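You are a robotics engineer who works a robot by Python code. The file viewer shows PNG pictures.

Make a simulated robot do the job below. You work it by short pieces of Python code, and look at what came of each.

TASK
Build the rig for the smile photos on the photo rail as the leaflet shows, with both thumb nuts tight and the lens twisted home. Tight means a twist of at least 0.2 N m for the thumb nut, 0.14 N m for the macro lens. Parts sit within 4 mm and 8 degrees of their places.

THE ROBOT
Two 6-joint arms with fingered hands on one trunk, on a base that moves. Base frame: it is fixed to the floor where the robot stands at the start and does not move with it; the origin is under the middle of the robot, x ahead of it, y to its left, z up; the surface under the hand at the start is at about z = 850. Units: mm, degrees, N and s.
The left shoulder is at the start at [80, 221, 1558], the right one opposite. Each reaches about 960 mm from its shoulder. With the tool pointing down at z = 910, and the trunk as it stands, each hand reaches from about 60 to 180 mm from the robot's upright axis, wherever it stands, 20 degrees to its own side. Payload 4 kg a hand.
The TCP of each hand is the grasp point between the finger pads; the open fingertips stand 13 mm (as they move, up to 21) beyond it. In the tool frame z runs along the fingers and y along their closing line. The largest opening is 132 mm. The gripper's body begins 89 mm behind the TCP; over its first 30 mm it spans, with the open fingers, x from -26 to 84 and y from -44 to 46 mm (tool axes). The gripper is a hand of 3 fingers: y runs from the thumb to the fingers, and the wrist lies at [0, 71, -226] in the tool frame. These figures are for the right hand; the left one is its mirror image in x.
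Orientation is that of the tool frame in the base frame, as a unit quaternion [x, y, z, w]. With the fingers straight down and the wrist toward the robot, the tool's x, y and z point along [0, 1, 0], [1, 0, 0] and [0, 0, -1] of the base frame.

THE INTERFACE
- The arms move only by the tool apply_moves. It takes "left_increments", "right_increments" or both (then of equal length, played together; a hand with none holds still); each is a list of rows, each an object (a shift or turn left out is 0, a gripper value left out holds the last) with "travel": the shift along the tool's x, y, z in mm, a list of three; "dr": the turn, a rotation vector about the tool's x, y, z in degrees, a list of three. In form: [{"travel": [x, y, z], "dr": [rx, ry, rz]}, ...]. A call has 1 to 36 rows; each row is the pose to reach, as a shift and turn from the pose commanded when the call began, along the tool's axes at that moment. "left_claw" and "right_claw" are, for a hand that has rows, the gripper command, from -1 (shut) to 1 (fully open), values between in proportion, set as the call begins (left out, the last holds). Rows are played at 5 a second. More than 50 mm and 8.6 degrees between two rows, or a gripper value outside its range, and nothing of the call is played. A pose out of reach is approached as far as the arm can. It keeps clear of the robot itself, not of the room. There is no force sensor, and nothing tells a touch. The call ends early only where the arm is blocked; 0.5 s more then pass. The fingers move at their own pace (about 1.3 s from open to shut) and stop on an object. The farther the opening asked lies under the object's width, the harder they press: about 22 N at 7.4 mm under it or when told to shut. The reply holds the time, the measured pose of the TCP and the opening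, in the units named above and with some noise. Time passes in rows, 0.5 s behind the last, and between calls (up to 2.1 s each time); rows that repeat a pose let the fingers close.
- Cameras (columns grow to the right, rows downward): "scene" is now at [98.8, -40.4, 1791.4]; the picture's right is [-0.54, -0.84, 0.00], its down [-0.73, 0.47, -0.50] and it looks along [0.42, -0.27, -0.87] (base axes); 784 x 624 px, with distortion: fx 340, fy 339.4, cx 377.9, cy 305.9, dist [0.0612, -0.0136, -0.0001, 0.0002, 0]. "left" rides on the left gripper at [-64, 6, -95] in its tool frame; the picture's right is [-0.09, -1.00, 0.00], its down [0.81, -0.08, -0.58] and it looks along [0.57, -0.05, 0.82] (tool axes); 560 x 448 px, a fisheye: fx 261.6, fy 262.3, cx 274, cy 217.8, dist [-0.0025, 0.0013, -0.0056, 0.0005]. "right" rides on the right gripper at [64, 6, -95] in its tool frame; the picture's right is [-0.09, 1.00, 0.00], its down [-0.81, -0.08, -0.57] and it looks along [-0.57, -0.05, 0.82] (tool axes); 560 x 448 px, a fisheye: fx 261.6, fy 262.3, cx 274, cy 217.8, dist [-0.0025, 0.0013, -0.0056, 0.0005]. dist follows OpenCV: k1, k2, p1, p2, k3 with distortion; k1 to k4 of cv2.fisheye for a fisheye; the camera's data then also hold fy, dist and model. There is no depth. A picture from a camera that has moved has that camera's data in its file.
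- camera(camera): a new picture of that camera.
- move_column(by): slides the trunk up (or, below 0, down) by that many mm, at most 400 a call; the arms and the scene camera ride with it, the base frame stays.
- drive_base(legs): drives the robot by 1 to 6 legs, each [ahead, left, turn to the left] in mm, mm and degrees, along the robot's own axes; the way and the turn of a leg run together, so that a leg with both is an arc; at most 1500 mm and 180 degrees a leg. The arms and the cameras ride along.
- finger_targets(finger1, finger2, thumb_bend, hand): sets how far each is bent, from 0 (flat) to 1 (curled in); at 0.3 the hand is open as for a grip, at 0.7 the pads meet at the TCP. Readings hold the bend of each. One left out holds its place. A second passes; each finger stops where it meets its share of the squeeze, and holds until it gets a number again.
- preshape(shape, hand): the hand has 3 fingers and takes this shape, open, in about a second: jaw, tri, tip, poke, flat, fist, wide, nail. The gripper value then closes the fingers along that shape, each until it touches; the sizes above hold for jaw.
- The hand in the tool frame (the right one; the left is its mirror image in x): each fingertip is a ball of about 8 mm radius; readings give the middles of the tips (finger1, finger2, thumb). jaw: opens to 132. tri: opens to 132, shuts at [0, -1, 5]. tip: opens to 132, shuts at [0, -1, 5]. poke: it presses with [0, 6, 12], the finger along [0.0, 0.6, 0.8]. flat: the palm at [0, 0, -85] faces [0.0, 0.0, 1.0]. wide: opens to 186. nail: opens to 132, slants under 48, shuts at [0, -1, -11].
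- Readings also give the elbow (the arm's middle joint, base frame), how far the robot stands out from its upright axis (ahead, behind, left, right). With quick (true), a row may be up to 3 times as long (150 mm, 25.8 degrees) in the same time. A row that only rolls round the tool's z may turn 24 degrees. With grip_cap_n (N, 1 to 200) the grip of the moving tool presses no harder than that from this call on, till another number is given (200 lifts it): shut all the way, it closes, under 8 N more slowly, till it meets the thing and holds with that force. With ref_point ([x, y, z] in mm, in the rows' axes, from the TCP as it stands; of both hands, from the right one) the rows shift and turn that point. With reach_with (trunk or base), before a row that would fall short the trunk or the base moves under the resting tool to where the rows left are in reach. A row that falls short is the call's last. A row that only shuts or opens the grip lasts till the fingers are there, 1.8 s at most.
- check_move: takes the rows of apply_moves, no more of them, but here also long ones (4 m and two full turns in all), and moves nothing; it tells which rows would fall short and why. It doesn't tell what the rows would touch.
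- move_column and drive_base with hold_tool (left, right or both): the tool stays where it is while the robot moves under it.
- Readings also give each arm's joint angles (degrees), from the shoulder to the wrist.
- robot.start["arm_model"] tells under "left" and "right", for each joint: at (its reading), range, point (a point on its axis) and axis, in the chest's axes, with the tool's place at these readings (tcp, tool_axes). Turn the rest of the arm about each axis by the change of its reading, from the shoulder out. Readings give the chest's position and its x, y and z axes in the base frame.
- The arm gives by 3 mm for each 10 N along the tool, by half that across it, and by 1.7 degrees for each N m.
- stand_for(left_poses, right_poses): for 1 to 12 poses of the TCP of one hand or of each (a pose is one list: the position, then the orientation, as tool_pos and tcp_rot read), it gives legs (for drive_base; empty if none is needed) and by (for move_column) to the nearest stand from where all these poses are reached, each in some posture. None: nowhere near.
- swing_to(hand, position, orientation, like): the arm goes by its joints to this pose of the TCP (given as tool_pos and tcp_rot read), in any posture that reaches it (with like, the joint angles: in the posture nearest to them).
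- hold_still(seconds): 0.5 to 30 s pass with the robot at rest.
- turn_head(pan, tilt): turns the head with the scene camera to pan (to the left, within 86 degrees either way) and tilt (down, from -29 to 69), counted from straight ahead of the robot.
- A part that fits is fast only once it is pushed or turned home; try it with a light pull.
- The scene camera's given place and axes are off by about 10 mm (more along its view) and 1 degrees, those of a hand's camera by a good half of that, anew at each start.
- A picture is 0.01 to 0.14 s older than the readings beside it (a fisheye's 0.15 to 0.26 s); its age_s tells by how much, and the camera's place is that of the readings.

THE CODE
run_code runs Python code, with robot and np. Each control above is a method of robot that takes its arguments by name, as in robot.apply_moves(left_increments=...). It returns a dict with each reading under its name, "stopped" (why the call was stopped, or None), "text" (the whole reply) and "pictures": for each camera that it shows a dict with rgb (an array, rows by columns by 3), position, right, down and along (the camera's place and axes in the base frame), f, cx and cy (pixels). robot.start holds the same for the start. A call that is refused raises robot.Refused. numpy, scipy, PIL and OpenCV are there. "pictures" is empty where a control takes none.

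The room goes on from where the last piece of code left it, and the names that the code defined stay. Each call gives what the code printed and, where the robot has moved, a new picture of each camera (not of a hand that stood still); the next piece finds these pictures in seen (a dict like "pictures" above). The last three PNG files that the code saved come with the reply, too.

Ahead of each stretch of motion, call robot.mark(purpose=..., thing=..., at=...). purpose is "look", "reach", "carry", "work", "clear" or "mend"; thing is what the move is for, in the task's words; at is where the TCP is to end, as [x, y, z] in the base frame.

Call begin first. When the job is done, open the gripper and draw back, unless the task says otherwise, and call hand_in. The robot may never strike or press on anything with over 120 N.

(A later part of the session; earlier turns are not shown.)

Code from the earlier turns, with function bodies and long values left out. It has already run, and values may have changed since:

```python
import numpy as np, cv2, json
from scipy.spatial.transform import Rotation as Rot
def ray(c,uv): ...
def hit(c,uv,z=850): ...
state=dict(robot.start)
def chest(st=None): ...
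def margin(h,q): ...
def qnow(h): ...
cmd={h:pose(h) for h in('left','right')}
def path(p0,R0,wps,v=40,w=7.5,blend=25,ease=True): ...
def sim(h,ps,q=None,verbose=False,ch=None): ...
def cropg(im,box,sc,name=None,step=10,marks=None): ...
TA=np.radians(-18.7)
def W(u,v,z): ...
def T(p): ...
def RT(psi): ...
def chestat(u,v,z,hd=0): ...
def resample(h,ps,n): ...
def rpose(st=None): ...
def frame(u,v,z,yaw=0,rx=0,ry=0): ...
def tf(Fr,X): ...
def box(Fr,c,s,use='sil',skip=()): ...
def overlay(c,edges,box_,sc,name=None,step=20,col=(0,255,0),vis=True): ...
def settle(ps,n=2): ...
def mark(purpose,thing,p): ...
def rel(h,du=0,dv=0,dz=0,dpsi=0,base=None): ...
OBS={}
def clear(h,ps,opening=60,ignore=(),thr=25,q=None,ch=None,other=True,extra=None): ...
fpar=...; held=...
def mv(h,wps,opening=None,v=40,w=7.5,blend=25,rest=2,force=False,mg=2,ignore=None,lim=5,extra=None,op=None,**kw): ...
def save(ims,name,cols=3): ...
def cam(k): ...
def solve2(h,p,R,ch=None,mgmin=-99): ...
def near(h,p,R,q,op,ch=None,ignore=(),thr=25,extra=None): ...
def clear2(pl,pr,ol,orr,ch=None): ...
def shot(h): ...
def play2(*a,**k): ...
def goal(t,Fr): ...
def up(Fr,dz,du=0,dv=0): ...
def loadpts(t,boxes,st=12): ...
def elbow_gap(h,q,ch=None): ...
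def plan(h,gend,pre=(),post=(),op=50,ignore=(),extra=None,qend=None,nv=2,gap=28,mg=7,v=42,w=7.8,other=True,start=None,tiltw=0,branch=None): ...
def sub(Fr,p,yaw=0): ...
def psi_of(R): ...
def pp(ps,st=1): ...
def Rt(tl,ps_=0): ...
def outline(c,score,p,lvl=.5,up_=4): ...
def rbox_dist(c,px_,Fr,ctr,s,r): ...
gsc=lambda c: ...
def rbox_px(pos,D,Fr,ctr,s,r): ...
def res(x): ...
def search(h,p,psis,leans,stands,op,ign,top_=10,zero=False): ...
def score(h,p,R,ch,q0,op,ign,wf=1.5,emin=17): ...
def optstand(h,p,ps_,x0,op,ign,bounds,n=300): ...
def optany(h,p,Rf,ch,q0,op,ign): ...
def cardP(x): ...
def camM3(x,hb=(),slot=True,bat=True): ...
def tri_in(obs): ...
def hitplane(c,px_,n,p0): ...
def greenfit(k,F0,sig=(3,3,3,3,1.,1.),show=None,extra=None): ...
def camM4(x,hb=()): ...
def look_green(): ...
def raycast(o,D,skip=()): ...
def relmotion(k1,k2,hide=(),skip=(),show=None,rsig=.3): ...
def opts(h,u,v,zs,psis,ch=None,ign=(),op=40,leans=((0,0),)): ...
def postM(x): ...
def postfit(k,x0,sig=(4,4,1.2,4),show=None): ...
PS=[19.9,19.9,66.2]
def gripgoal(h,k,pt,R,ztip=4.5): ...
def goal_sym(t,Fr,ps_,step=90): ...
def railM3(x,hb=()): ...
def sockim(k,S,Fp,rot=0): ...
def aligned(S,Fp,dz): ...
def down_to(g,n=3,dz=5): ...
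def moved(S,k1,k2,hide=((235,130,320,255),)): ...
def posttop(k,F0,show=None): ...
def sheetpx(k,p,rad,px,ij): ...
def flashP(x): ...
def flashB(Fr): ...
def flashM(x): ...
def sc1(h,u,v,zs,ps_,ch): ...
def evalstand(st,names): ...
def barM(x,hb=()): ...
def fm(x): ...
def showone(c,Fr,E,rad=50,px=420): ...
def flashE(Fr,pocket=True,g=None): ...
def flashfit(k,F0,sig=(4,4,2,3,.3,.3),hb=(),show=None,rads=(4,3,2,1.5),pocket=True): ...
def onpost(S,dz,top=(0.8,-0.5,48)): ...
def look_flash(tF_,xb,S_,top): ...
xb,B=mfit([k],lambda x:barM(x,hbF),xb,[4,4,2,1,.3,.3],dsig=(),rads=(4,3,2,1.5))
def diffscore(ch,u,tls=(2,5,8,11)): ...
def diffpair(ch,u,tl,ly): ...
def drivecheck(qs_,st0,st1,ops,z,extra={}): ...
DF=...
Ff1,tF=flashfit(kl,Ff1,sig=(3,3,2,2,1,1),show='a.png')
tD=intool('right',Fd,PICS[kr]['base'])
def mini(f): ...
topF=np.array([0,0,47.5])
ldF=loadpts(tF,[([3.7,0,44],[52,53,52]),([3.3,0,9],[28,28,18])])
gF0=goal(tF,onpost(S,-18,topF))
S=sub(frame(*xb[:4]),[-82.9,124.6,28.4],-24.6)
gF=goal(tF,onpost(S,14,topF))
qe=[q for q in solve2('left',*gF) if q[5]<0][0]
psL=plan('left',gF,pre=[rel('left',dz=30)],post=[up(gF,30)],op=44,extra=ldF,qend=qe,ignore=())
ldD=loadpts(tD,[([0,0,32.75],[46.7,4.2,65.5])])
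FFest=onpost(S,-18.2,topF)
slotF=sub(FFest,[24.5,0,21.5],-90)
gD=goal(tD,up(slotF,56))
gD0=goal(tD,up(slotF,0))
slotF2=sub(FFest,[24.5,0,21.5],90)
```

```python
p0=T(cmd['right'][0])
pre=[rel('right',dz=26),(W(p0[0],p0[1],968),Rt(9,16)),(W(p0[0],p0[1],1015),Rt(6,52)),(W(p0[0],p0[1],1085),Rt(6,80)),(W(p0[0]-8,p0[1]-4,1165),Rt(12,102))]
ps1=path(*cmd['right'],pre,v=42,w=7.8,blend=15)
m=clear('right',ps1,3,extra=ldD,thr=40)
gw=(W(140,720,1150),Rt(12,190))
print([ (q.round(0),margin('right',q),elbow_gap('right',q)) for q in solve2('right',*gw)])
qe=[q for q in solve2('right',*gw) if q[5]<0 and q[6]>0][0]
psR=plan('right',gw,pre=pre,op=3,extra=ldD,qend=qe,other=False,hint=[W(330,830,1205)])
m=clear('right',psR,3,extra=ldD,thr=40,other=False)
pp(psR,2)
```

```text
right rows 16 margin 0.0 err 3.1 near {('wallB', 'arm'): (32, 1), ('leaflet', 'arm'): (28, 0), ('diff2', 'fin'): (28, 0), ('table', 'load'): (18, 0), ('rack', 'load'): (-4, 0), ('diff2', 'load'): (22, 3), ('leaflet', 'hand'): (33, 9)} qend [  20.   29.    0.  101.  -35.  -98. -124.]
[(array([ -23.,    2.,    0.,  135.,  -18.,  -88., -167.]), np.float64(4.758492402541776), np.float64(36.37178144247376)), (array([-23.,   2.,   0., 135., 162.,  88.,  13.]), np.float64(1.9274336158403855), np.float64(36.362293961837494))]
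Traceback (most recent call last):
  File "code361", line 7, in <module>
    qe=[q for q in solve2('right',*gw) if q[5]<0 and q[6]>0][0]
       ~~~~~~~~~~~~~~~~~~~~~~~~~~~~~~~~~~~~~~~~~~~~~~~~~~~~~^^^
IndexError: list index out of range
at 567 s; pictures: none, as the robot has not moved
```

```python
for z in (946,980,1020,1060,1100,1150,1200):
    print('z',z)
    for psi in (0,-20,-40,-60,-80):
        row=[]
        for tilt in (6,9,14,20,28,36):
            R=Rt(tilt,psi); p=W(p0[0],p0[1],z)
            s=[q for q in solve2('right',p,R) if q[5]<0]
            if not s: row.append('   --   '); continue
            q=s[0]; n=near('right',p,R,q,3,ignore=('diff2','rack','table'),thr=60)
            row.append('m%2d c%2d '%(margin('right',q),min(n.values()) if n else 60))
        print('  ',psi,row)
```

```text
z 946
   0 ['m 2 c20 ', 'm 1 c31 ', 'm 1 c22 ', 'm 3 c18 ', 'm 8 c11 ', 'm14 c-7 ']
   -20 ['m 1 c22 ', 'm 0 c34 ', 'm 0 c24 ', 'm 2 c18 ', 'm 6 c10 ', 'm12 c-8 ']
   -40 ['m 2 c33 ', 'm 1 c30 ', 'm 1 c23 ', 'm 3 c16 ', 'm 7 c 6 ', 'm13 c-17 ']
   -60 ['m 5 c29 ', 'm 5 c25 ', 'm 6 c16 ', 'm 8 c 9 ', 'm12 c-4 ', 'm17 c-31 ']
   -80 ['m11 c19 ', 'm11 c15 ', 'm13 c 9 ', 'm15 c 2 ', 'm19 c-27 ', 'm23 c-40 ']
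z 980
   0 ['   --   ', '   --   ', '   --   ', '   --   ', 'm 2 c10 ', 'm 8 c-8 ']
   -20 ['   --   ', '   --   ', '   --   ', '   --   ', 'm 0 c10 ', 'm 6 c-9 ']
   -40 ['   --   ', '   --   ', '   --   ', '   --   ', 'm 2 c 7 ', 'm 8 c-14 ']
   -60 ['   --   ', '   --   ', 'm 0 c38 ', 'm 3 c25 ', 'm 7 c 3 ', 'm12 c-21 ']
   -80 ['m 5 c40 ', 'm 6 c37 ', 'm 8 c34 ', 'm10 c19 ', 'm15 c-5 ', 'm19 c-29 ']
z 1020
   0 ['   --   ', '   --   ', '   --   ', '   --   ', '   --   ', 'm 2 c-6 ']
   -20 ['   --   ', '   --   ', '   --   ', '   --   ', '   --   ', 'm 0 c-6 ']
   -40 ['   --   ', '   --   ', '   --   ', '   --   ', '   --   ', 'm 2 c-6 ']
   -60 ['   --   ', '   --   ', '   --   ', '   --   ', 'm 2 c13 ', 'm 7 c-6 ']
   -80 ['m 0 c46 ', 'm 1 c51 ', 'm 3 c46 ', 'm 6 c32 ', 'm10 c13 ', 'm15 c-6 ']
z 1060
   0 ['   --   ', '   --   ', '   --   ', '   --   ', '   --   ', '   --   ']
   -20 ['   --   ', '   --   ', '   --   ', '   --   ', '   --   ', '   --   ']
   -40 ['   --   ', '   --   ', '   --   ', '   --   ', '   --   ', '   --   ']
   -60 ['   --   ', '   --   ', '   --   ', '   --   ', '   --   ', 'm 2 c20 ']
   -80 ['   --   ', '   --   ', '   --   ', 'm 1 c55 ', 'm 6 c38 ', 'm11 c20 ']
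z 1100
   0 ['   --   ', '   --   ', '   --   ', '   --   ', '   --   ', '   --   ']
   -20 ['   --   ', '   --   ', '   --   ', '   --   ', '   --   ', '   --   ']
   -40 ['   --   ', '   --   ', '   --   ', '   --   ', '   --   ', '   --   ']
   -60 ['   --   ', '   --   ', '   --   ', '   --   ', '   --   ', '   --   ']
   -80 ['   --   ', '   --   ', '   --   ', '   --   ', 'm 2 c60 ', 'm 7 c54 ']
z 1150
   0 ['   --   ', '   --   ', '   --   ', '   --   ', '   --   ', '   --   ']
   -20 ['   --   ', '   --   ', '   --   ', '   --   ', '   --   ', '   --   ']
   -40 ['   --   ', '   --   ', '   --   ', '   --   ', '   --   ', '   --   ']
   -60 ['   --   ', '   --   ', '   --   ', '   --   ', '   --   ', '   --   ']
   -80 ['   --   ', '   --   ', '   --   ', '   --   ', '   --   ', 'm 2 c60 ']
z 1200
   0 ['   --   ', '   --   ', '   --   ', '   --   ', '   --   ', '   --   ']
   -20 ['   --   ', '   --   ', '   --   ', '   --   ', '   --   ', '   --   ']
   -40 ['   --   ', '   --   ', '   --   ', '   --   ', '   --   ', '   --   ']
   -60 ['   --   ', '   --   ', '   --   ', '   --   ', '   --   ', '   --   ']
   -80 ['   --   ', '   --   ', '   --   ', '   --   ', '   --   ', '   --   ']
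at 567 s; pictures: none, as the robot has not moved
```

```python
def tab(u,v,zs,psis,tilts=(0,6,12,20,28)):
  for z in zs:
    print('u',u,'v',v,'z',z)
    for psi in psis:
        row=[]
        for tilt in tilts:
            R=Rt(tilt,psi); p=W(u,v,z)
            s=[q for q in solve2('right',p,R) if q[5]<0]
            if not s: row.append('   --   '); continue
            q=s[0]; n=near('right',p,R,q,3,ignore=('diff2','rack','table'),thr=60)
            row.append('m%2d c%2d q%d'%(margin('right',q),min(n.values()) if n else 60,q[6]))
        print('  ',psi,row)
tab(488,894,(980,1040,1100,1160),(-70,-90,-110,-130))
```

```text
u 488 v 894 z 980
   -70 ['m 2 c37 q52', 'm 2 c41 q51', 'm 3 c37 q49', 'm 6 c23 q46', 'm10 c-1 q41']
   -90 ['m 9 c35 q71', 'm10 c36 q69', 'm12 c33 q67', 'm15 c14 q62', 'm19 c-10 q56']
   -110 ['m18 c37 q89', 'm20 c33 q86', 'm23 c24 q83', 'm26 c 0 q78', 'm31 c-18 q71']
   -130 ['m28 c36 q107', 'm31 c30 q104', 'm34 c11 q100', 'm39 c-9 q93', 'm43 c-26 q86']
u 488 v 894 z 1040
   -70 ['   --   ', '   --   ', '   --   ', '   --   ', 'm 3 c23 q47']
   -90 ['m 1 c35 q78', 'm 3 c46 q76', 'm 5 c57 q73', 'm 9 c42 q69', 'm13 c23 q63']
   -110 ['m11 c41 q96', 'm13 c52 q93', 'm16 c60 q90', 'm20 c42 q85', 'm25 c23 q79']
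   -130 ['m21 c54 q113', 'm24 c59 q110', 'm28 c52 q106', 'm33 c40 q101', 'm38 c21 q94']
u 488 v 894 z 1100
   -70 ['   --   ', '   --   ', '   --   ', '   --   ', '   --   ']
   -90 ['   --   ', '   --   ', '   --   ', 'm 3 c60 q76', 'm 7 c60 q71']
   -110 ['m 4 c41 q102', 'm 7 c52 q99', 'm10 c60 q96', 'm14 c60 q92', 'm19 c53 q86']
   -130 ['m14 c54 q118', 'm18 c57 q115', 'm21 c52 q112', 'm27 c47 q108', 'm32 c42 q102']
u 488 v 894 z 1160
   -70 ['   --   ', '   --   ', '   --   ', '   --   ', '   --   ']
   -90 ['   --   ', '   --   ', '   --   ', '   --   ', 'm 2 c60 q78']
   -110 ['   --   ', 'm 1 c52 q105', 'm 4 c60 q103', 'm 9 c60 q98', 'm14 c60 q93']
   -130 ['m 8 c54 q123', 'm11 c60 q121', 'm15 c60 q118', 'm21 c60 q114', 'm27 c60 q109']
at 567 s; pictures: none, as the robot has not moved
```

```python
def ev(h,g,ch,op=40,ign=(),br=None):
    s=[q for q in solve2(h,g[0],g[1],ch) if q[5]<0 and (br is None or q[6]*br>0)]
    if not s: return '--'
    q=s[0]; n=near(h,g[0],g[1],q,op,ch,ignore=ign+('table',),thr=30)
    return 'm%d e%d j4=%d j6=%d j7=%d %s'%(margin(h,q),elbow_gap(h,q,ch),q[3],q[5],q[6],n)
st_u,st_v,_=T(rpose()[0]); hd=state['robot x, y, heading'][2]-np.degrees(TA); print(st_u,st_v,hd,chest()[0])
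for z in (1506,1536,1566):
    ch=chestat(st_u,st_v,z,hd); print('z',z)
    print(' flash',ev('left',gF0,ch,44,('postF','bsockF')))
    print(' diffH',ev('right',gD,ch,3)); print(' diffS',ev('right',gD0,ch,3))
    for psi in (-90,90): print(' p1 pick',psi,ev('left',(W(-245,764,875),RT(psi)),ch,55,('purple1',)))
    print(' p1 place',ev('left',(W(-160,655,1003),RT(157)),ch,45))
    for t in (9,12): print(' d2 pick',t,ev('right',(W(558,894,920),Rt(t,0)),ch,25,('diff2','rack')),'|',ev('right',(W(558,894,947),Rt(t,0)),ch,3,('diff2','rack')))
    for psi in (0,90,180,-90): print(' ljaw',psi,ev('left',(W(20,810,872),RT(psi)),ch,85,('ljaw',)))
```

```text
102.9743157492021 230.37641002494945 8.2 [ 186.6 -175.3 1505.4]
z 1506
 flash m24 e45 j4=113 j6=-82 j7=147 {}
 diffH m2 e23 j4=93 j6=-86 j7=169 {}
 diffS m3 e19 j4=87 j6=-77 j7=168 {}
 p1 pick -90 m31 e76 j4=68 j6=-83 j7=-92 {}
 p1 pick 90 m16 e99 j4=59 j6=-98 j7=69 {'wallL/arm': -1}
 p1 place m23 e42 j4=120 j6=-79 j7=148 {}
 d2 pick 9 -- | m9 e99 j4=26 j6=-105 j7=-23 {}
 d2 pick 12 m15 e99 j4=23 j6=-99 j7=-22 {} | m7 e99 j4=36 j6=-107 j7=-24 {}
 ljaw 0 --
 ljaw 90 m37 e80 j4=53 j6=-77 j7=90 {}
 ljaw 180 m15 e45 j4=69 j6=-48 j7=-156 {}
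 ljaw -90 m23 e79 j4=36 j6=-91 j7=-62 {}
z 1536
 flash m27 e44 j4=108 j6=-78 j7=144 {}
 diffH m2 e21 j4=90 j6=-81 j7=169 {}
 diffS m3 e18 j4=83 j6=-73 j7=168 {}
 p1 pick -90 m35 e79 j4=61 j6=-79 j7=-88 {}
 p1 pick 90 m21 e99 j4=51 j6=-93 j7=65 {'wallL/arm': -1}
 p1 place m25 e42 j4=116 j6=-74 j7=146 {}
 d2 pick 9 -- | --
 d2 pick 12 -- | m17 e99 j4=21 j6=-97 j7=-22 {}
 ljaw 0 --
 ljaw 90 m42 e86 j4=44 j6=-72 j7=85 {}
 ljaw 180 m17 e47 j4=62 j6=-43 j7=-154 {}
 ljaw -90 --
z 1566
 flash m29 e43 j4=104 j6=-74 j7=142 {}
 diffH m3 e19 j4=86 j6=-77 j7=168 {}
 diffS m4 e18 j4=78 j6=-68 j7=167 {}
 p1 pick -90 m40 e84 j4=53 j6=-74 j7=-84 {}
 p1 pick 90 m27 e99 j4=40 j6=-87 j7=60 {'wallL/arm': 0}
 p1 place m27 e41 j4=112 j6=-69 j7=144 {}
 d2 pick 9 -- | --
 d2 pick 12 -- | --
 ljaw 0 --
 ljaw 90 m27 e98 j4=29 j6=-65 j7=78 {}
 ljaw 180 m20 e51 j4=54 j6=-37 j7=-151 {}
 ljaw -90 --
at 567 s; pictures: none, as the robot has not moved
```

```python
pre=[rel('right',dz=25),(W(488,899,951),Rt(11,-25)),(W(488,901,957),Rt(10,-50)),(W(488,898,985),Rt(9,-80)),(W(484,894,1045),Rt(11,-102)),(W(470,890,1105),Rt(13,-116))]
ps1=path(*cmd['right'],pre,v=42,w=7.8,blend=10)
m=clear('right',ps1,3,extra=ldD,thr=40)
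mm,qs=sim('right',ps1); print([int(margin('right',q)*10)/10 for q in qs])
for i,(p,R) in enumerate(ps1[:8]):
    P=ldD[:,:3]@R.T+p; print(i,T(p),psi_of(R),'load zmin',(P[:,2].min()-2).round(1))
gw=(W(110,700,1130),Rt(9,-113))
print([ (q.round(0),margin('right',q),elbow_gap('right',q)) for q in solve2('right',*gw)])
qe=[q for q in solve2('right',*gw) if q[5]<0 and q[6]>0][0]
psR=plan('right',gw,pre=pre,op=3,extra=ldD,qend=qe,other=False,hint=[W(300,850,1160)])
m=clear('right',psR,3,extra=ldD,thr=40,other=False)
pp(psR,2)
```

```text
right rows 18 margin 0.2 err 0.0 near {('wallB', 'arm'): (32, 1), ('leaflet', 'arm'): (28, 0), ('diff2', 'fin'): (28, 0), ('table', 'load'): (18, 0), ('rack', 'load'): (-4, 0), ('diff2', 'load'): (23, 0)} qend [  33.   27.    0.   92.   46. -101.  103.]
[4.3, 0.9, 0.4, 0.1, 0.1, 0.4, 1.0, 1.7, 2.3, 3.0, 4.2, 5.9, 7.0, 8.4, 10.3, 12.0, 13.5, 14.1]
0 [488.6 894.1 932.3] 0.0 load zmin 869.3
1 [488.5 895.  945.9] -4.3 load zmin 882.6
2 [488.3 896.4 947.7] -11.8 load zmin 884.0
3 [488.2 897.7 949.5] -19.2 load zmin 885.3
4 [488.1 898.8 951.3] -26.7 load zmin 886.7
5 [488.  899.7 953.1] -34.1 load zmin 888.2
6 [488.  900.3 954.9] -41.5 load zmin 889.8
7 [488.  900.5 957.9] -48.8 load zmin 892.8
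[(array([-17.,   4.,   0., 131.,  23., -96., 145.]), np.float64(15.54722355529907), np.float64(40.30816602104953)), (array([ -17.,    4.,    0.,  131., -157.,   96.,  -35.]), np.float64(6.571220377344616), np.float64(40.29865517582434))]
plan 7s 28 [(489, 894, 933), (488, 898, 950), (488, 900, 956), (488, 899, 971), (487, 897, 1006), (476, 892, 1081), (387, 860, 1129), (275, 825, 1164), (174, 760, 1155), (110, 700, 1130)]
right rows 28 margin 0.1 err 0.0 near {('wallB', 'arm'): (32, 1), ('leaflet', 'arm'): (28, 0), ('diff2', 'fin'): (28, 0), ('table', 'load'): (19, 0), ('rack', 'load'): (-4, 0), ('diff2', 'load'): (23, 0), ('leaflet', 'load'): (24, 22), ('leaflet', 'fin'): (33, 23)} qend [-17.   4.   0. 131.  23. -96. 145.]
0 [489. 894. 933.] [-0.   0.2 -1. ] 0.0
2 [488. 897. 948.] [-0.   0.2 -1. ] -12.4
4 [488. 899. 952.] [ 0.   0.2 -1. ] -27.7
6 [488. 900. 956.] [ 0.   0.2 -1. ] -42.9
8 [488. 900. 964.] [ 0.   0.2 -1. ] -57.9
10 [488. 899. 978.] [ 0.   0.2 -1. ] -72.9
12 [ 487.  897. 1006.] [-0.   0.2 -1. ] -87.8
14 [ 483.  894. 1050.] [-0.   0.2 -1. ] -102.6
16 [ 460.  887. 1107.] [-0.   0.2 -1. ] -115.4
18 [ 387.  860. 1129.] [-0.   0.2 -1. ] -115.2
20 [ 312.  838. 1155.] [-0.   0.2 -1. ] -115.2
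22 [ 239.  806. 1167.] [-0.   0.2 -1. ] -114.6
24 [ 174.  760. 1155.] [-0.   0.1 -1. ] -113.6
26 [ 119.  709. 1134.] [-0.   0.1 -1. ] -112.9
at 567 s; pictures: none, as the robot has not moved
```

```python
pre=[rel('right',dz=22),(W(491,897,945.5),Rt(13,-8)),(W(495,901,948),Rt(15,-28)),(W(496,902,953),Rt(13,-52)),(W(492,899,982),Rt(10,-80)),(W(484,894,1045),Rt(11,-102)),(W(470,890,1105),Rt(13,-116))]
psR=plan('right',gw,pre=pre,op=3,extra=ldD,qend=qe,other=False,hint=[W(300,850,1165)],gap=34)
m=clear('right',psR,3,extra=ldD,thr=40,other=False)
mm,qs=sim('right',psR); print([int(margin('right',q)*10)/10 for q in qs])
for i,(p,R) in enumerate(psR[:9]):
    P=ldD[:,:3]@R.T+p; print(i,T(p),psi_of(R),'load zmin',(P[:,2].min()-2).round(1), near('right',p,R,qs[i],3,thr=35))
n=max(len(psL),len(psR))
pr_=psR+[psR[-1]]*(n-len(psR))
print(clear2(psL,pr_,44,3))
t=play2(settle(psL,2),pr_,check=True,pad=True)
```

```text
plan 3s 28 [(489, 894, 933), (493, 899, 947), (496, 902, 951), (494, 900, 968), (489, 897, 1009), (473, 891, 1091), (386, 837, 1144), (270, 816, 1180), (160, 774, 1156), (110, 700, 1130)]
right rows 28 margin 1.3 err 0.0 near {('wallB', 'arm'): (32, 0), ('leaflet', 'arm'): (27, 4), ('diff2', 'fin'): (27, 5), ('table', 'load'): (19, 0), ('rack', 'load'): (-3, 0), ('diff2', 'load'): (21, 2), ('leaflet', 'fin'): (36, 18), ('leaflet', 'load'): (32, 20)} qend [-17.   4.   0. 131.  23. -96. 145.]
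[4.0, 1.5, 1.3, 1.4, 1.8, 2.2, 2.9, 3.5, 4.1, 4.9, 6.0, 7.2, 8.2, 9.7, 11.5, 13.2, 12.9, 11.0, 9.2, 7.8, 7.0, 7.2, 8.2, 10.2, 12.8, 15.6, 16.7, 15.5]
0 [488.6 894.1 933.5] 0.0 load zmin 870.5 {'wallB/arm': 32, 'leaflet/arm': 28, 'diff2/fin': 28}
1 [490.1 895.9 944.1] -5.1 load zmin 880.7 {'leaflet/arm': 28, 'diff2/fin': 31}
2 [491.9 897.9 946. ] -12.7 load zmin 882.2 {'leaflet/arm': 27, 'diff2/fin': 30}
3 [493.4 899.4 947. ] -20.6 load zmin 882.6 {'leaflet/arm': 27, 'diff2/fin': 28}
4 [494.6 900.6 948.2] -28.6 load zmin 883.2 {'leaflet/arm': 27, 'diff2/fin': 27}
5 [495.3 901.3 949.6] -36.4 load zmin 884.2 {'leaflet/arm': 28, 'diff2/fin': 27}
6 [495.6 901.6 951.3] -44.1 load zmin 885.7 {'leaflet/arm': 28, 'diff2/fin': 27}
7 [495.5 901.6 954.8] -51.7 load zmin 889.1 {'leaflet/arm': 29, 'diff2/fin': 29}
8 [494.9 901.2 960.4] -59.3 load zmin 894.6 {'leaflet/arm': 31, 'diff2/fin': 34}
arm gap 53 at 27
53.59191327723521
L [20.7  0. ] R [1.3 0. ] 48
every row is in reach
left fingertips at the last pose, as now bent (base frame): [[659.0, -27.0, 1007.0], [643.0, -44.0, 1012.0], [696.0, -75.0, 1010.0]]
right fingertips at the last pose, as now bent (base frame): [[630.0, -342.0, 1126.0], [613.0, -325.0, 1122.0], [632.0, -321.0, 1127.0]]
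at 567 s; pictures: scene
```

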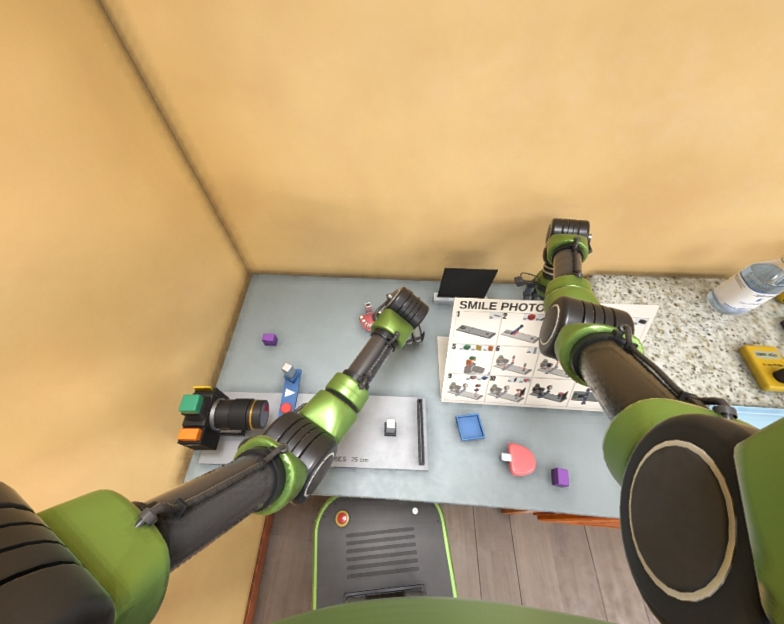

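```python
psLf=settle(psL,2); n1=len(psLf)-36
pr1=path(*cmd['right'],[rel('right',dz=25)],v=7)
pr1=pr1+[pr1[-1]]*(n1-len(pr1)); print(n1,len(pr1),sim('right',pr1)[0])
mark('carry','flash head to the far post; diffuser out of its rack',gF[0])
r=play2(psLf[:n1],pr1,pad=True)
kr=shot('right'); kl=shot('left')
print(state['left_gripper_width'],state['right_gripper_width'],chest()[0])
```

```text
12 12 [1.4 0. ]
left t 569.7 pos [ 704.2 -315.3  968.6] d_cmd [-1.9  2.4 -0.5] rot_err [ 0.2 -0.1 -0. ] w 43.9 stopped None q [-28.5  -0.5   0.  100.2 -17.6 -70.4 -58.6]
right t 569.7 pos [ 688.  -747.4  944.7] d_cmd [-2.3  2.1 -0.1] rot_err [-0.1 -0.1  0.1] w 2.0 stopped None q [  25.    40.5    0.    45.    -9.4 -114.9  -18.6]
R224
L225
43.9 2.0 [ 184.3 -174.5 1507.4]
at 570 s; pictures: scene, right, left
```

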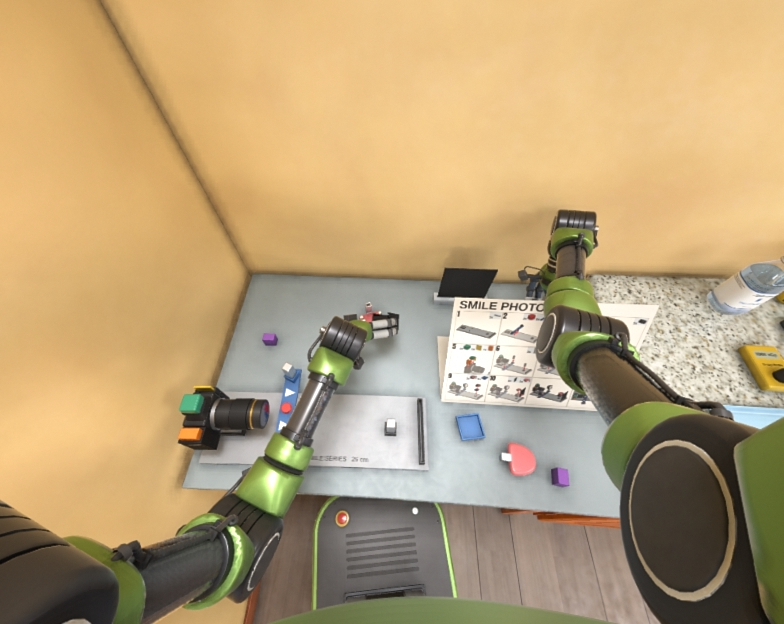

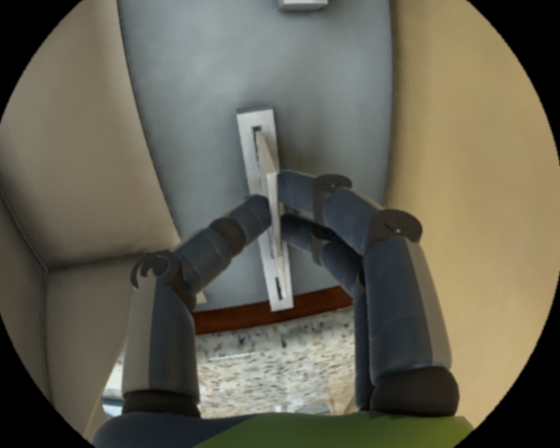

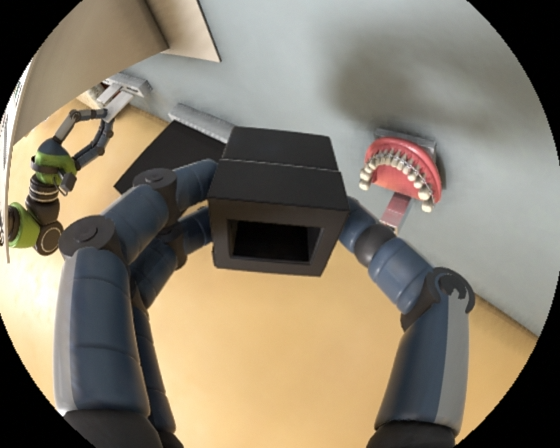

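```python
print(mini(cropg)); print(mini(overlay)); print(mini(save))
Fd=held('R224',tD); print(fpar(Fd))
E=box(Fd,[0,0,32.75],DF,'all')
a=overlay(cam('R224'),E,(225,95,315,275),7,step=10)
b=overlay(cam('L225'),E,(70,55,170,155),9,step=10)
save([a,b],'a.png',cols=2)
```

```text
box →x0, y0; →x1, y1; cv2 .resize im, y0 y1 s2 x0, x1 s2 t2 [] None sc, sc cv2 .INTER_CUBIC ('fx', 'fy', 'interpolation') (5) .copy (0) →c; range x0 neg step // neg step * x1, step (3) FOR →x; int round x, x0 - 0.5 + sc * 0.5 - (1) (1) →u; cv2 .line c, u 0 t2 u 8 t2 (255, 0, 0) 1 (5) cv2 .putText c str x (1) u 12 - 20 t2 0 0.4 (255, 0, 0) 1 (7) range y0 neg step // neg step * y1, step (3) FOR →y; int round y, y0 - 0.5 + sc * 0.5 - (1) (1) →v; cv2 .circle c, u v t2 1 (255, 0, 0) -1 (5) J J range y0 neg step // neg step * y1, step (3) FOR →y; int round y, y0 - 0.5 + sc * 0.5 - (1) (1) →v; cv2 .putText c str y (1) 2 v 4 + t2 0 0.4 (255, 0, 0) 1 (7) J marks J marks FOR →m; np .isfinite m (1) .all (0) J J cv2 .drawMarker c int round m 0 [] x0 - 0.5 + sc * 0.5 - (1) (1) int round m 1 [] y0 - 0.5 + sc * 0.5 - (1) (1) t2 (0, 255, 0) cv2 .MARKER_CROSS 9 1 (6) J name J Image .fromarray c (1) .save name (1) c RET ;
cropg c 'rgb' [] box_, sc None step (5) →im, box_; None 2 →x0, y0; edges FOR →e; vis J visible e, c 'position' [] (2) J J proj c, e 0 [] np .linspace 0 1 14 (3) None None s2 None t2 [] e 1 [] e 0 [] - * + (2) →uv; np .isfinite uv (1) .all (0) J J np .round uv, x0 y0 l2 - 0.5 + sc * 0.5 - 8 * (1) .astype np .int32 (1) →pts; cv2 .polylines im, pts l1 False col 1 cv2 .LINE_AA 3 (7) J name J Image .fromarray im (1) .save name (1) im RET ;
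max <fn> ims (0) (1) →H; max <fn> ims (0) (1) →Wd, ims; i l0 FOR →i; np .pad i 0 H, i .shape 0 [] - t2 0 Wd, i .shape 1 [] - t2 (0, 0) t3 (2) J →ims; →i; min cols len ims (1) (2) →cols; len ims (1) cols % J ims .append np .zeros_like ims 0 [] (1) (1) len ims (1) cols % J J Image .fromarray np .vstack range 0 len ims (1) cols (3) i l0 FOR →i; np .hstack ims, i i, cols + (1) J →i; (1) (1) .save name (1) RET None; →i; →i;
[487.9 890.8 882.1  -0.1   0.   -0. ]
at 570 s; pictures: a.png
```

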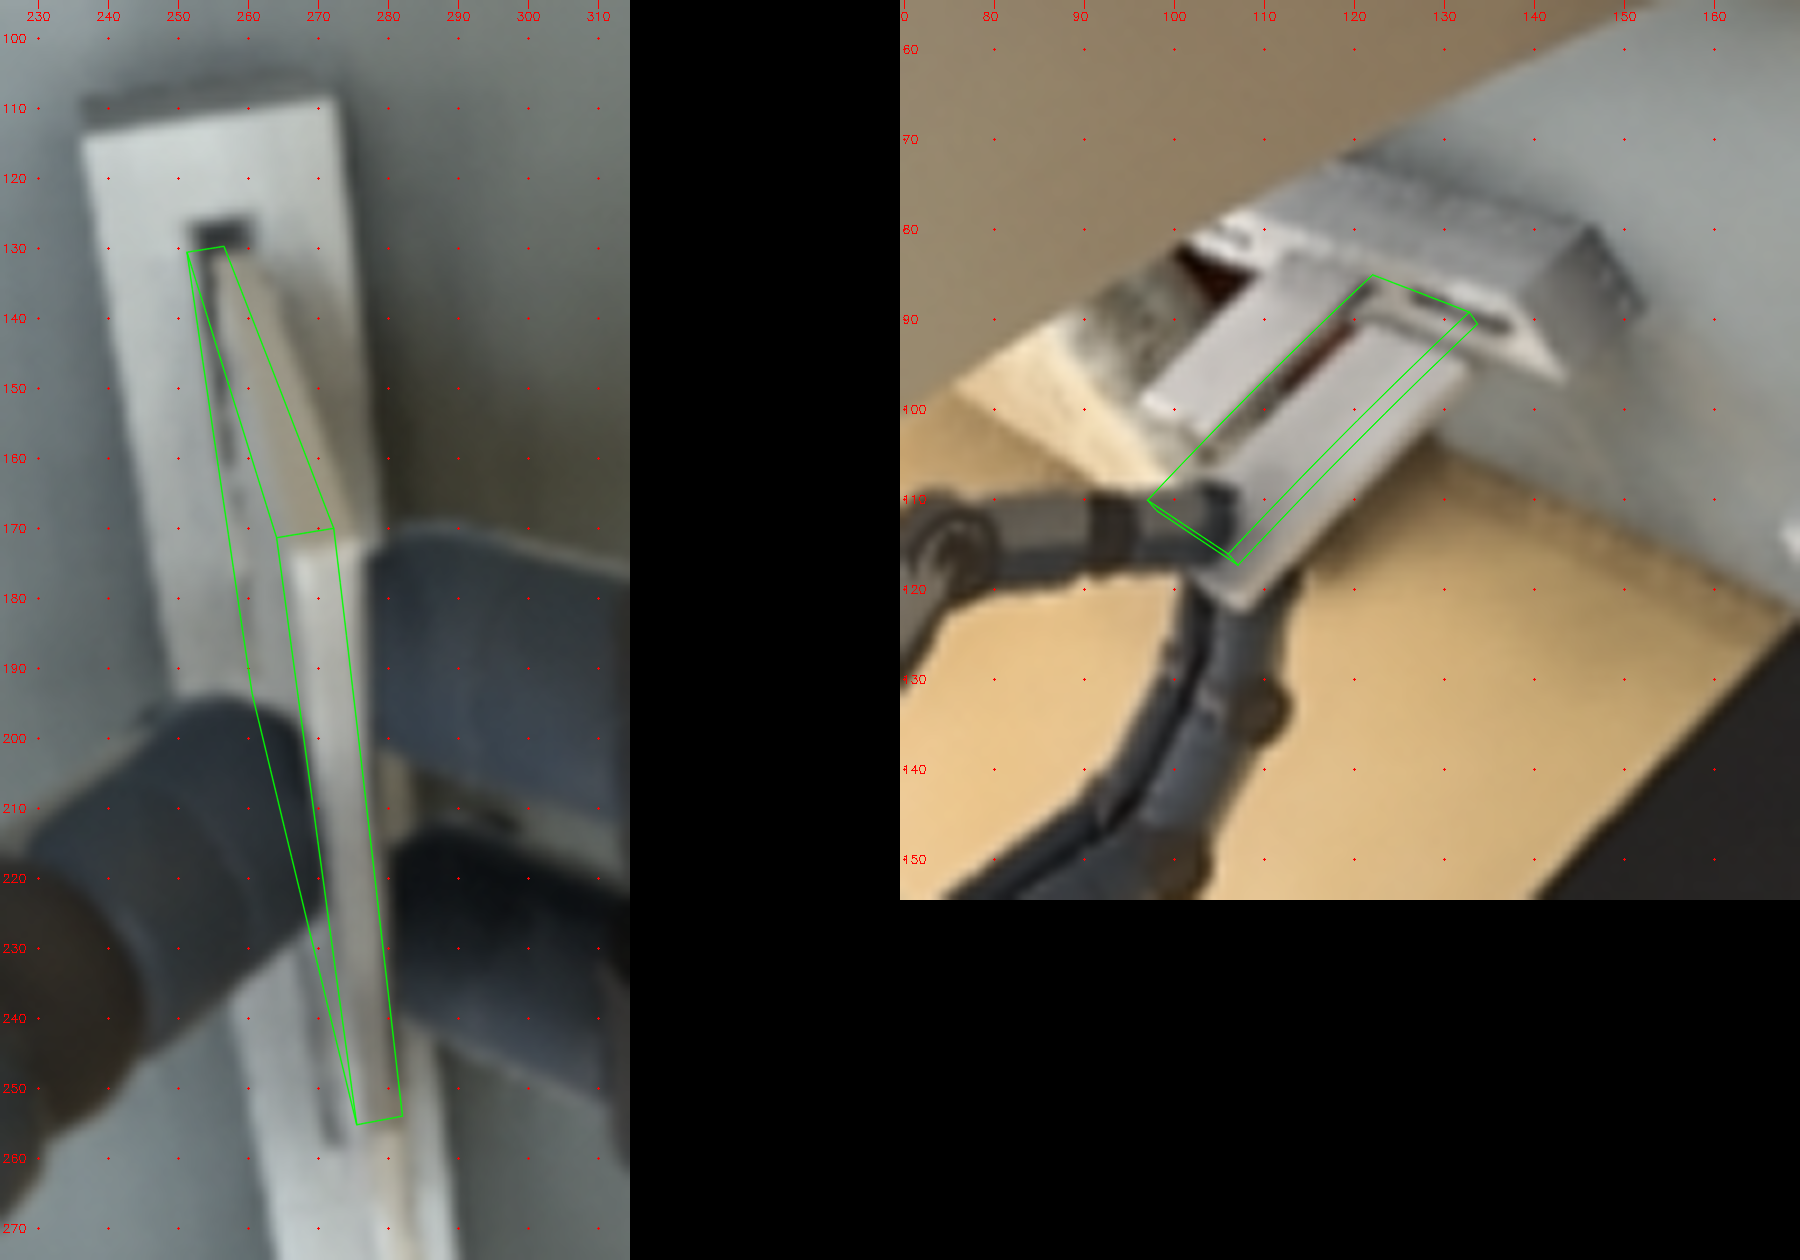

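```python
print(sim('right',[cmd['right']])[0], qnow('right'))
pre=[(W(494,899,945.5),Rt(15,-4)),(W(500,904,947),Rt(18,-24)),(W(502,905,951),Rt(16,-52)),(W(497,901,980),Rt(11,-82)),(W(488,895,1045),Rt(11,-104)),(W(472,890,1105),Rt(14,-118))]
psR=plan('right',gw,pre=pre,op=3,extra=ldD,qend=qe,other=False,hint=[W(300,850,1165)],gap=34)
psL2=psLf[n1:]
prs=resample('right',psR,len(psL2)) if len(psR)<len(psL2) else psR
m=clear('right',prs,3,extra=ldD,thr=40,other=False)
mm,qs=sim('right',prs); print([int(margin('right',q)*10)/10 for q in qs])
for i,(p,R) in enumerate(prs[:12]):
    P=ldD[:,:3]@R.T+p; print(i,T(p),psi_of(R),'load zmin',(P[:,2].min()-2).round(1), near('right',p,R,qs[i],3,thr=35))
print(clear2(psL2,prs,44,3))
t=play2(psL2,prs,check=True,pad=True)
```

```text
[2.5 0. ] [  25.    40.5    0.    45.    -9.4 -114.9  -18.6]
plan 3s 28 [(491, 896, 945), (499, 903, 947), (501, 905, 951), (499, 903, 966), (493, 899, 1007), (476, 891, 1089), (393, 837, 1147), (276, 815, 1175), (165, 774, 1148), (110, 700, 1130)]
right rows 36 margin 2.6 err 0.0 near {('wallB', 'arm'): (37, 0), ('leaflet', 'arm'): (27, 4), ('diff2', 'fin'): (24, 8), ('table', 'load'): (31, 3), ('rack', 'load'): (8, 0), ('diff2', 'load'): (16, 4), ('leaflet', 'fin'): (32, 30), ('leaflet', 'load'): (31, 28)} qend [-16.   4.   0. 131.  23. -95. 145.]
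[2.5, 2.9, 3.4, 3.5, 3.8, 4.1, 4.4, 4.8, 5.3, 5.8, 6.2, 6.7, 7.3, 8.2, 9.0, 9.6, 10.3, 11.4, 12.6, 14.1, 14.9, 14.2, 11.7, 9.6, 8.1, 7.3, 7.7, 9.5, 11.9, 14.3, 16.5, 18.0, 18.8, 18.4, 16.8, 16.0]
0 [490.1 895.5 945. ] -1.1 load zmin 881.9 {'leaflet/arm': 32, 'diff2/fin': 32}
1 [492.8 897.9 945.4] -4.3 load zmin 882.2 {'leaflet/arm': 28, 'diff2/fin': 30}
2 [495.5 900.2 945.9] -9.3 load zmin 882.3 {'leaflet/arm': 27, 'diff2/fin': 29}
3 [497.2 901.7 946.3] -15.6 load zmin 882.3 {'leaflet/arm': 27, 'diff2/fin': 27}
4 [498.8 902.9 946.9] -21.8 load zmin 882.4 {'leaflet/arm': 27, 'diff2/fin': 26}
5 [499.8 903.8 947.5] -28.1 load zmin 882.6 {'leaflet/arm': 27, 'diff2/fin': 25}
6 [500.6 904.3 948.3] -34.2 load zmin 882.9 {'leaflet/arm': 28, 'diff2/fin': 24}
7 [501.  904.5 949.3] -40.2 load zmin 883.6 {'leaflet/arm': 29, 'diff2/fin': 24}
8 [501.3 904.6 950.7] -46.2 load zmin 884.8 {'leaflet/arm': 28, 'diff2/fin': 24}
9 [501.2 904.4 953.5] -52.1 load zmin 887.3 {'leaflet/arm': 28, 'diff2/fin': 25}
10 [500.8 904.1 957.2] -57.9 load zmin 891.0 {'leaflet/arm': 29, 'diff2/fin': 28}
11 [500.1 903.5 961.8] -63.7 load zmin 895.8 {'leaflet/arm': 31, 'diff2/fin': 32}
arm gap 198 at 35
198.04501660628708
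L [20.9  0. ] R [2.6 0. ] 36
every row is in reach
left fingertips at the last pose, as now bent (base frame): [[659.0, -27.0, 1007.0], [643.0, -44.0, 1012.0], [696.0, -75.0, 1009.0]]
right fingertips at the last pose, as now bent (base frame): [[630.0, -342.0, 1126.0], [613.0, -325.0, 1122.0], [632.0, -321.0, 1127.0]]
at 570 s; pictures: scene
```

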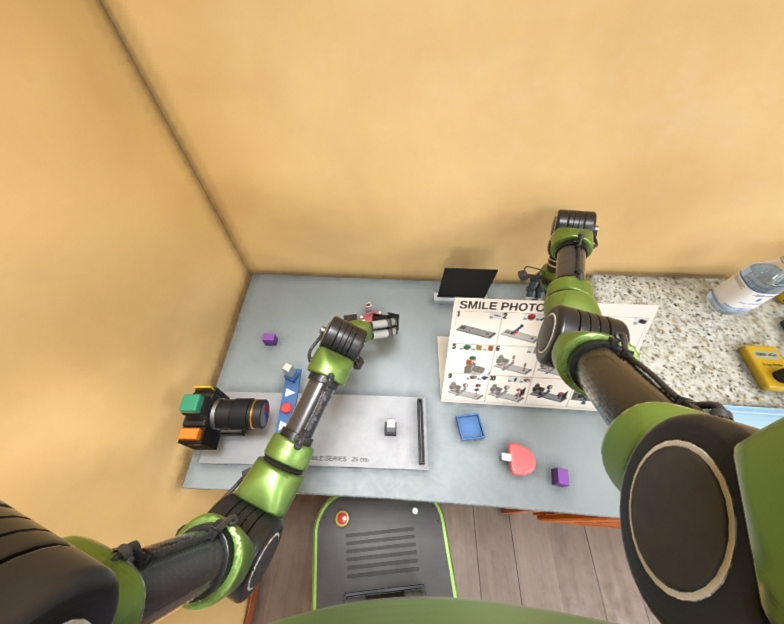

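```python
mark('carry','flash head to the far post; diffuser toward the far flash',gF[0])
r=play2(psL2,prs,pad=True)
print(state['left_gripper_width'],state['right_gripper_width'],chest()[0])
kr=shot('right')
k,Ff,tF2,xb2,S2=look_flash(tF,xb,('left',1),topF)
```

```text
left t 578.1 pos [ 674.3  -54.6 1014.2] d_cmd [-1.6  1.6 -0.2] rot_err [ 0.2 -0.2 -0.1] w 43.9 stopped None q [  8.5  -2.6   0.  117.3  30.4 -87.6 149.9]
right t 578.1 pos [ 626.3 -328.9 1129.5] d_cmd [-1.5 -0.3 -0.5] rot_err [ 0.1 -0.1 -0.2] w 0.6 stopped None q [-16.2   2.4   0.  132.6  22.8 -95.1 144.9]
43.9 0.6 [ 183.8 -171.1 1508.1]
R226
L227
n,med px [(182, 0.23)]
x [-0.7 -0.5  0.9 -0.1 -0.8 -0. ]
sd [0.1 0.2 0.1 0.2 0.2 0.1]
pose [-162.2  653.1  956.7  -23.3   -0.8    0.1] in hand [-6.6  0.3 57.8]
n,med px [(137, 0.09)]
x [-71.  533.6 864.3   1.6   0.    0.9]
sd [0.1 0.2 0.5 0.1 0.2 0.3]
collar - post top [-1.5 -5.  15.1] yaw -0.3
at 578 s; pictures: scene, right, left
```

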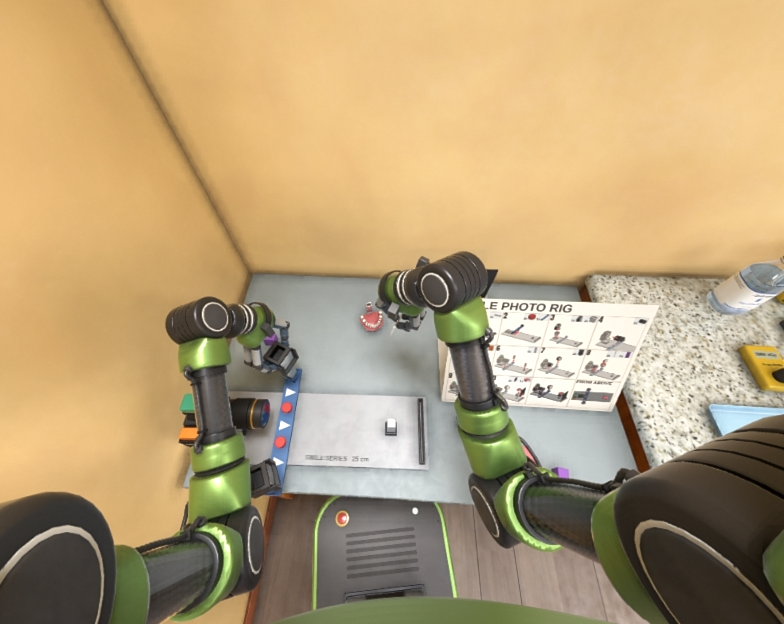

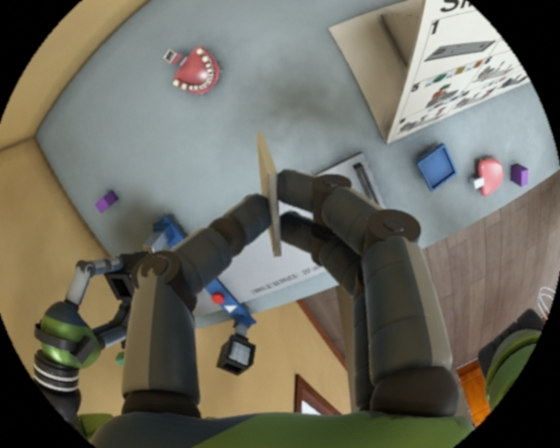

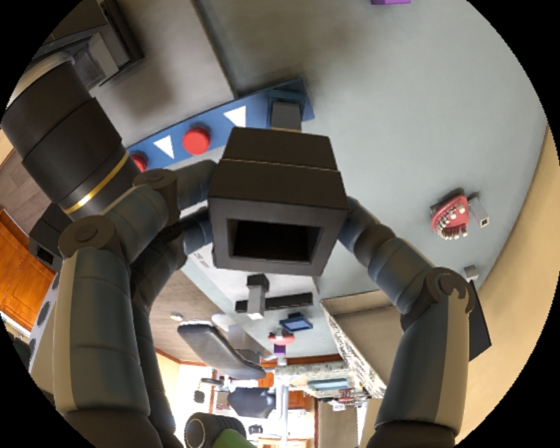

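```python
def postE(S,top): 
    return box(S,[top[0],top[1],top[2]/2],[20,20,top[2]],'all')
E=flashE(Ff)[0]+box(S2,[0,0,-10],[27,27,20],'all')+postE(S2,topF)
a=overlay(cam('L227'),E,(215,70,345,170),9,step=10)
b=cropg(cam('L227')['rgb'],(215,70,345,170),9)
b=(255*(b/255.)**0.6).astype(np.uint8)
save([a,b],'a.png',cols=1)
print(fpar(S2), mini(postM))
```

```text
[-156.8  655.9  894.   -23.    -0.3    0.8] frame x 0 [] x 1 [] x 2 [] x 3 [] (4) →Fr; box Fr 0 0 PS 2 [] 2 / l3 PS 'sil' (4) l0 t2 RET ;
at 578 s; pictures: a.png
```

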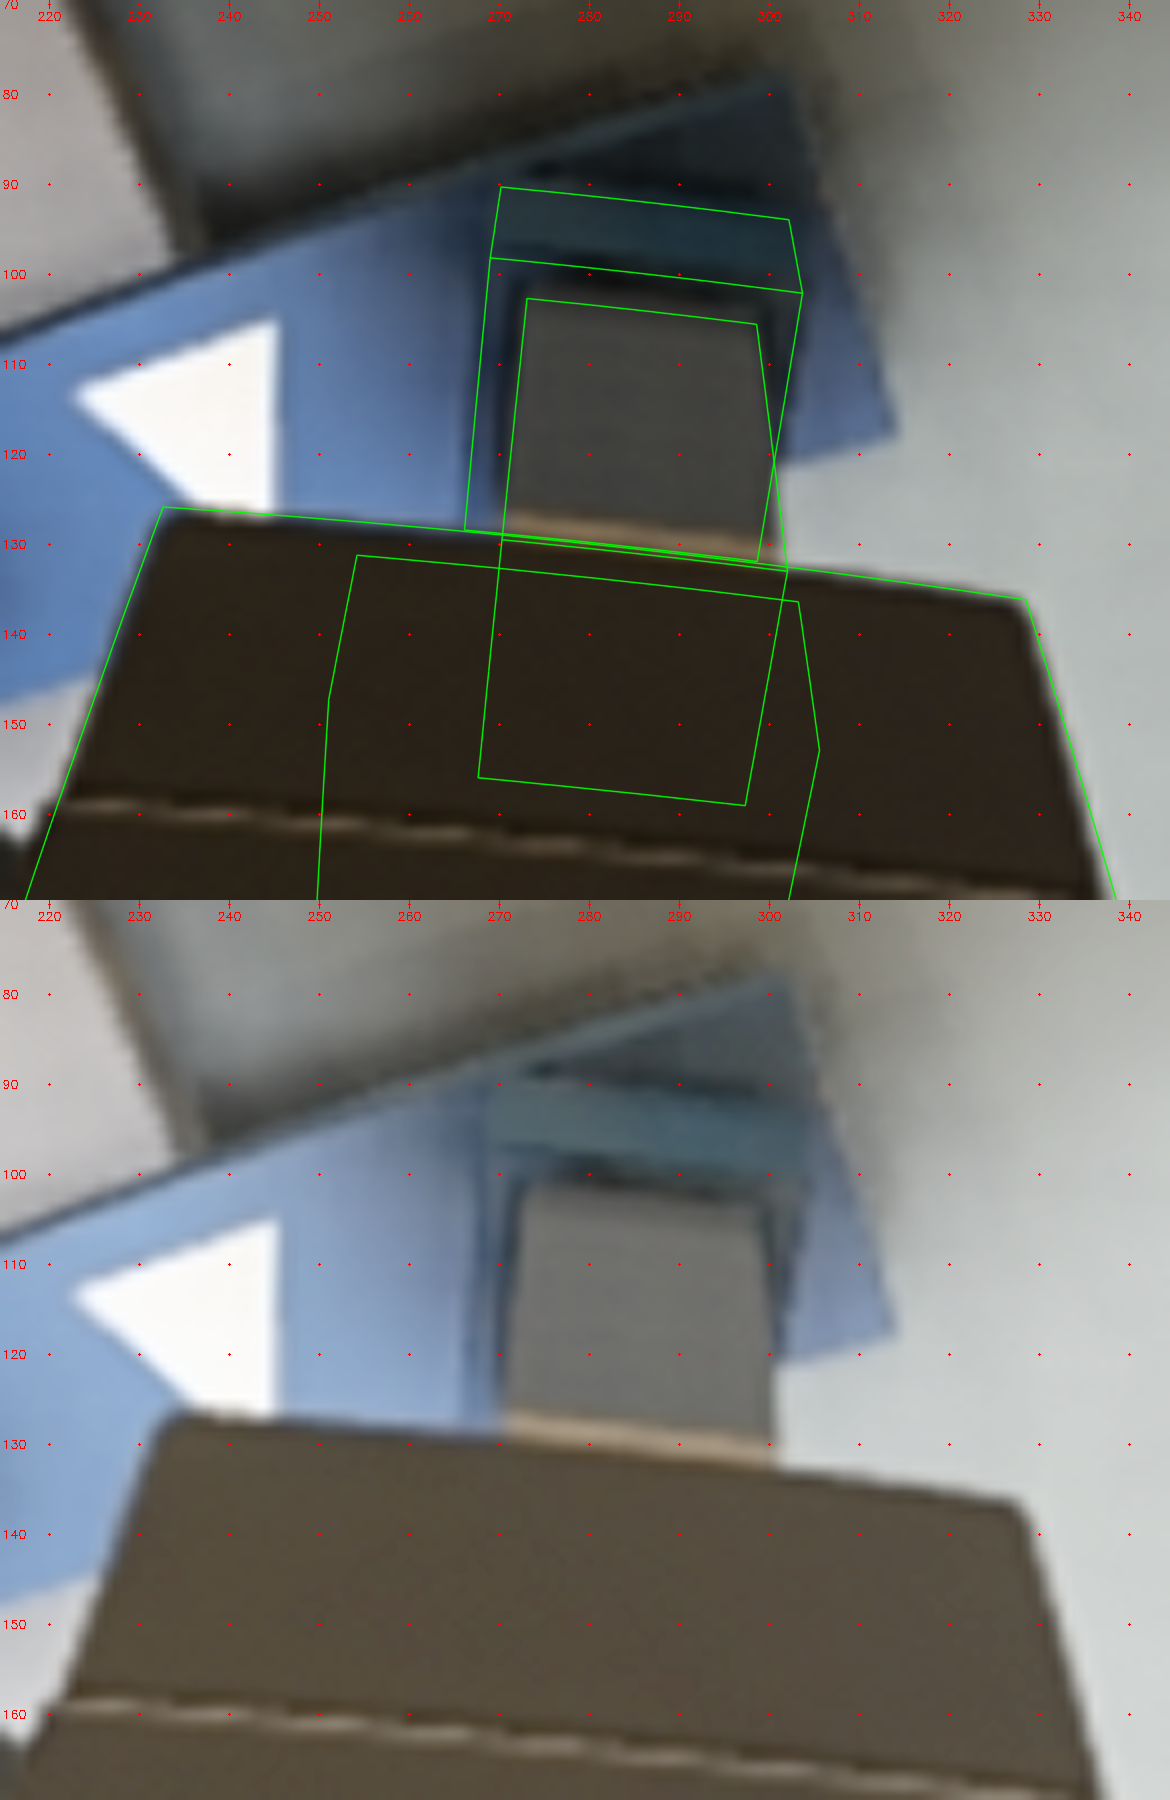

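```python
c=cam('L227'); im=c['rgb'].astype(float)
from scipy.ndimage import map_coordinates
def prof(im,p0,p1,n=41,w=3,ch=None):
    p0=np.array(p0,float);p1=np.array(p1,float); d=(p1-p0); L=np.linalg.norm(d); nrm=np.array([-d[1],d[0]])/L
    g=im.mean(2) if ch is None else im@np.array(ch,float)
    t=np.linspace(0,1,n); out=np.zeros(n)
    for o in np.linspace(-w,w,7):
        P=p0+t[:,None]*d+o*nrm; out+=map_coordinates(g,[P[:,1],P[:,0]],order=3)/7
    return p0+t[:,None]*d,out
def edge(im,p0,p1,w=3,ch=None,sign=0):
    P,v=prof(im,p0,p1,81,w,ch); g=np.gradient(v); i=np.argmax(np.abs(g) if sign==0 else sign*g); return P[i]
pts=[edge(im,(x,y-4),(x-0.4,y+1.5),2,(1,0,-0.6),+1) for x,y in ((275,127),(285,128),(296,129.5))]
print(pts)
Sx=S2
for z in (940,941.5,943):
    print(z,[ (Sx[1].T@(hit(c,p,z)-Sx[0])).round(1) for p in pts])
l=edge(im,(266,127.5),(275,128.3),0.6,(1,0,-1),+1); r_=edge(im,(297,126),(305,126.8),2,None,+1); print(l,r_)
for z in (941.5,): print([(Sx[1].T@(hit(c,p,z)-Sx[0])).round(1) for p in (l,r_)])
print('ray',Sx[1].T@ray(c,pts[1]), PS)
```

```text
[array([274.7, 127. ]), array([284.7, 127.9]), array([295.7, 129.2])]
940 [array([-11.2,  -7.4,  45.8]), array([-11.3,  -1.1,  45.8]), array([-11.3,   5.9,  45.9])]
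941.5 [array([-11.9,  -7.4,  47.3]), array([-12. ,  -1.2,  47.3]), array([-12. ,   5.7,  47.4])]
943 [array([-12.7,  -7.4,  48.8]), array([-12.8,  -1.3,  48.8]), array([-12.8,   5.6,  48.8])]
[270.4 127.9] [300.7 126.4]
[array([-11. , -10. ,  47.3]), array([-14.4,   8.5,  47.3])]
ray [ 0.4  0.1 -0.9] [19.9, 19.9, 66.2]
at 578 s; pictures: none, as the robot has not moved
```

```python
topF=np.array([-1.9,-0.5,47.5])
def shift_to(h,Fnow,Fto,pt=(0,0,0),yaw=True,gain=1.0):
    # translation (and yaw) only: takes point pt of the held thing from Fnow to Fto
    a=fpar(Fto)[3]-fpar(Fnow)[3] if yaw else 0; a=(a+180)%360-180
    Q=Rot.from_euler('z',a,degrees=True).as_matrix(); p,R=cmd[h]
    A=tf(Fnow,np.array(pt,float)); B=tf(Fto,np.array(pt,float)); d=B-A; d[:2]*=gain
    return (A+d+Q@(p-A),Q@R)
g=shift_to('left',Ff,onpost(S2,3.5,topF),pt=(3.3,0,0),gain=0.85); print(T(g[0]-cmd['left'][0]))
mark('carry','flash head onto the far post',g[0]+W(0,0,-19))
mv('left',[g],v=6,rest=2)
k,Ff,tF2,xb2,S2=look_flash(tF2,xb2,('left',1),topF)
```

```text
[  1.    3.6 -11.6]
left t 579.3 T [-163.3  659.1 1003.6] d [-0.9 -2.8  0.8] w 43.9 mg 21.8
L228
n,med px [(183, 0.21)]
x [ 0.  -0.  -0.1 -0.   0.   0. ]
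sd [0.1 0.2 0.1 0.2 0.2 0.1]
pose [-160.3  656.4  945.5  -22.8   -0.8    0.1] in hand [-6.6  0.4 57.9]
n,med px [(144, 0.12)]
x [-71.9 532.2 863.7   1.6   0.    0.9]
sd [0.1 0.2 0.5 0.1 0.2 0.3]
collar - post top [1.2 0.9 4.5] yaw 0.2
at 579 s; pictures: scene, left
```

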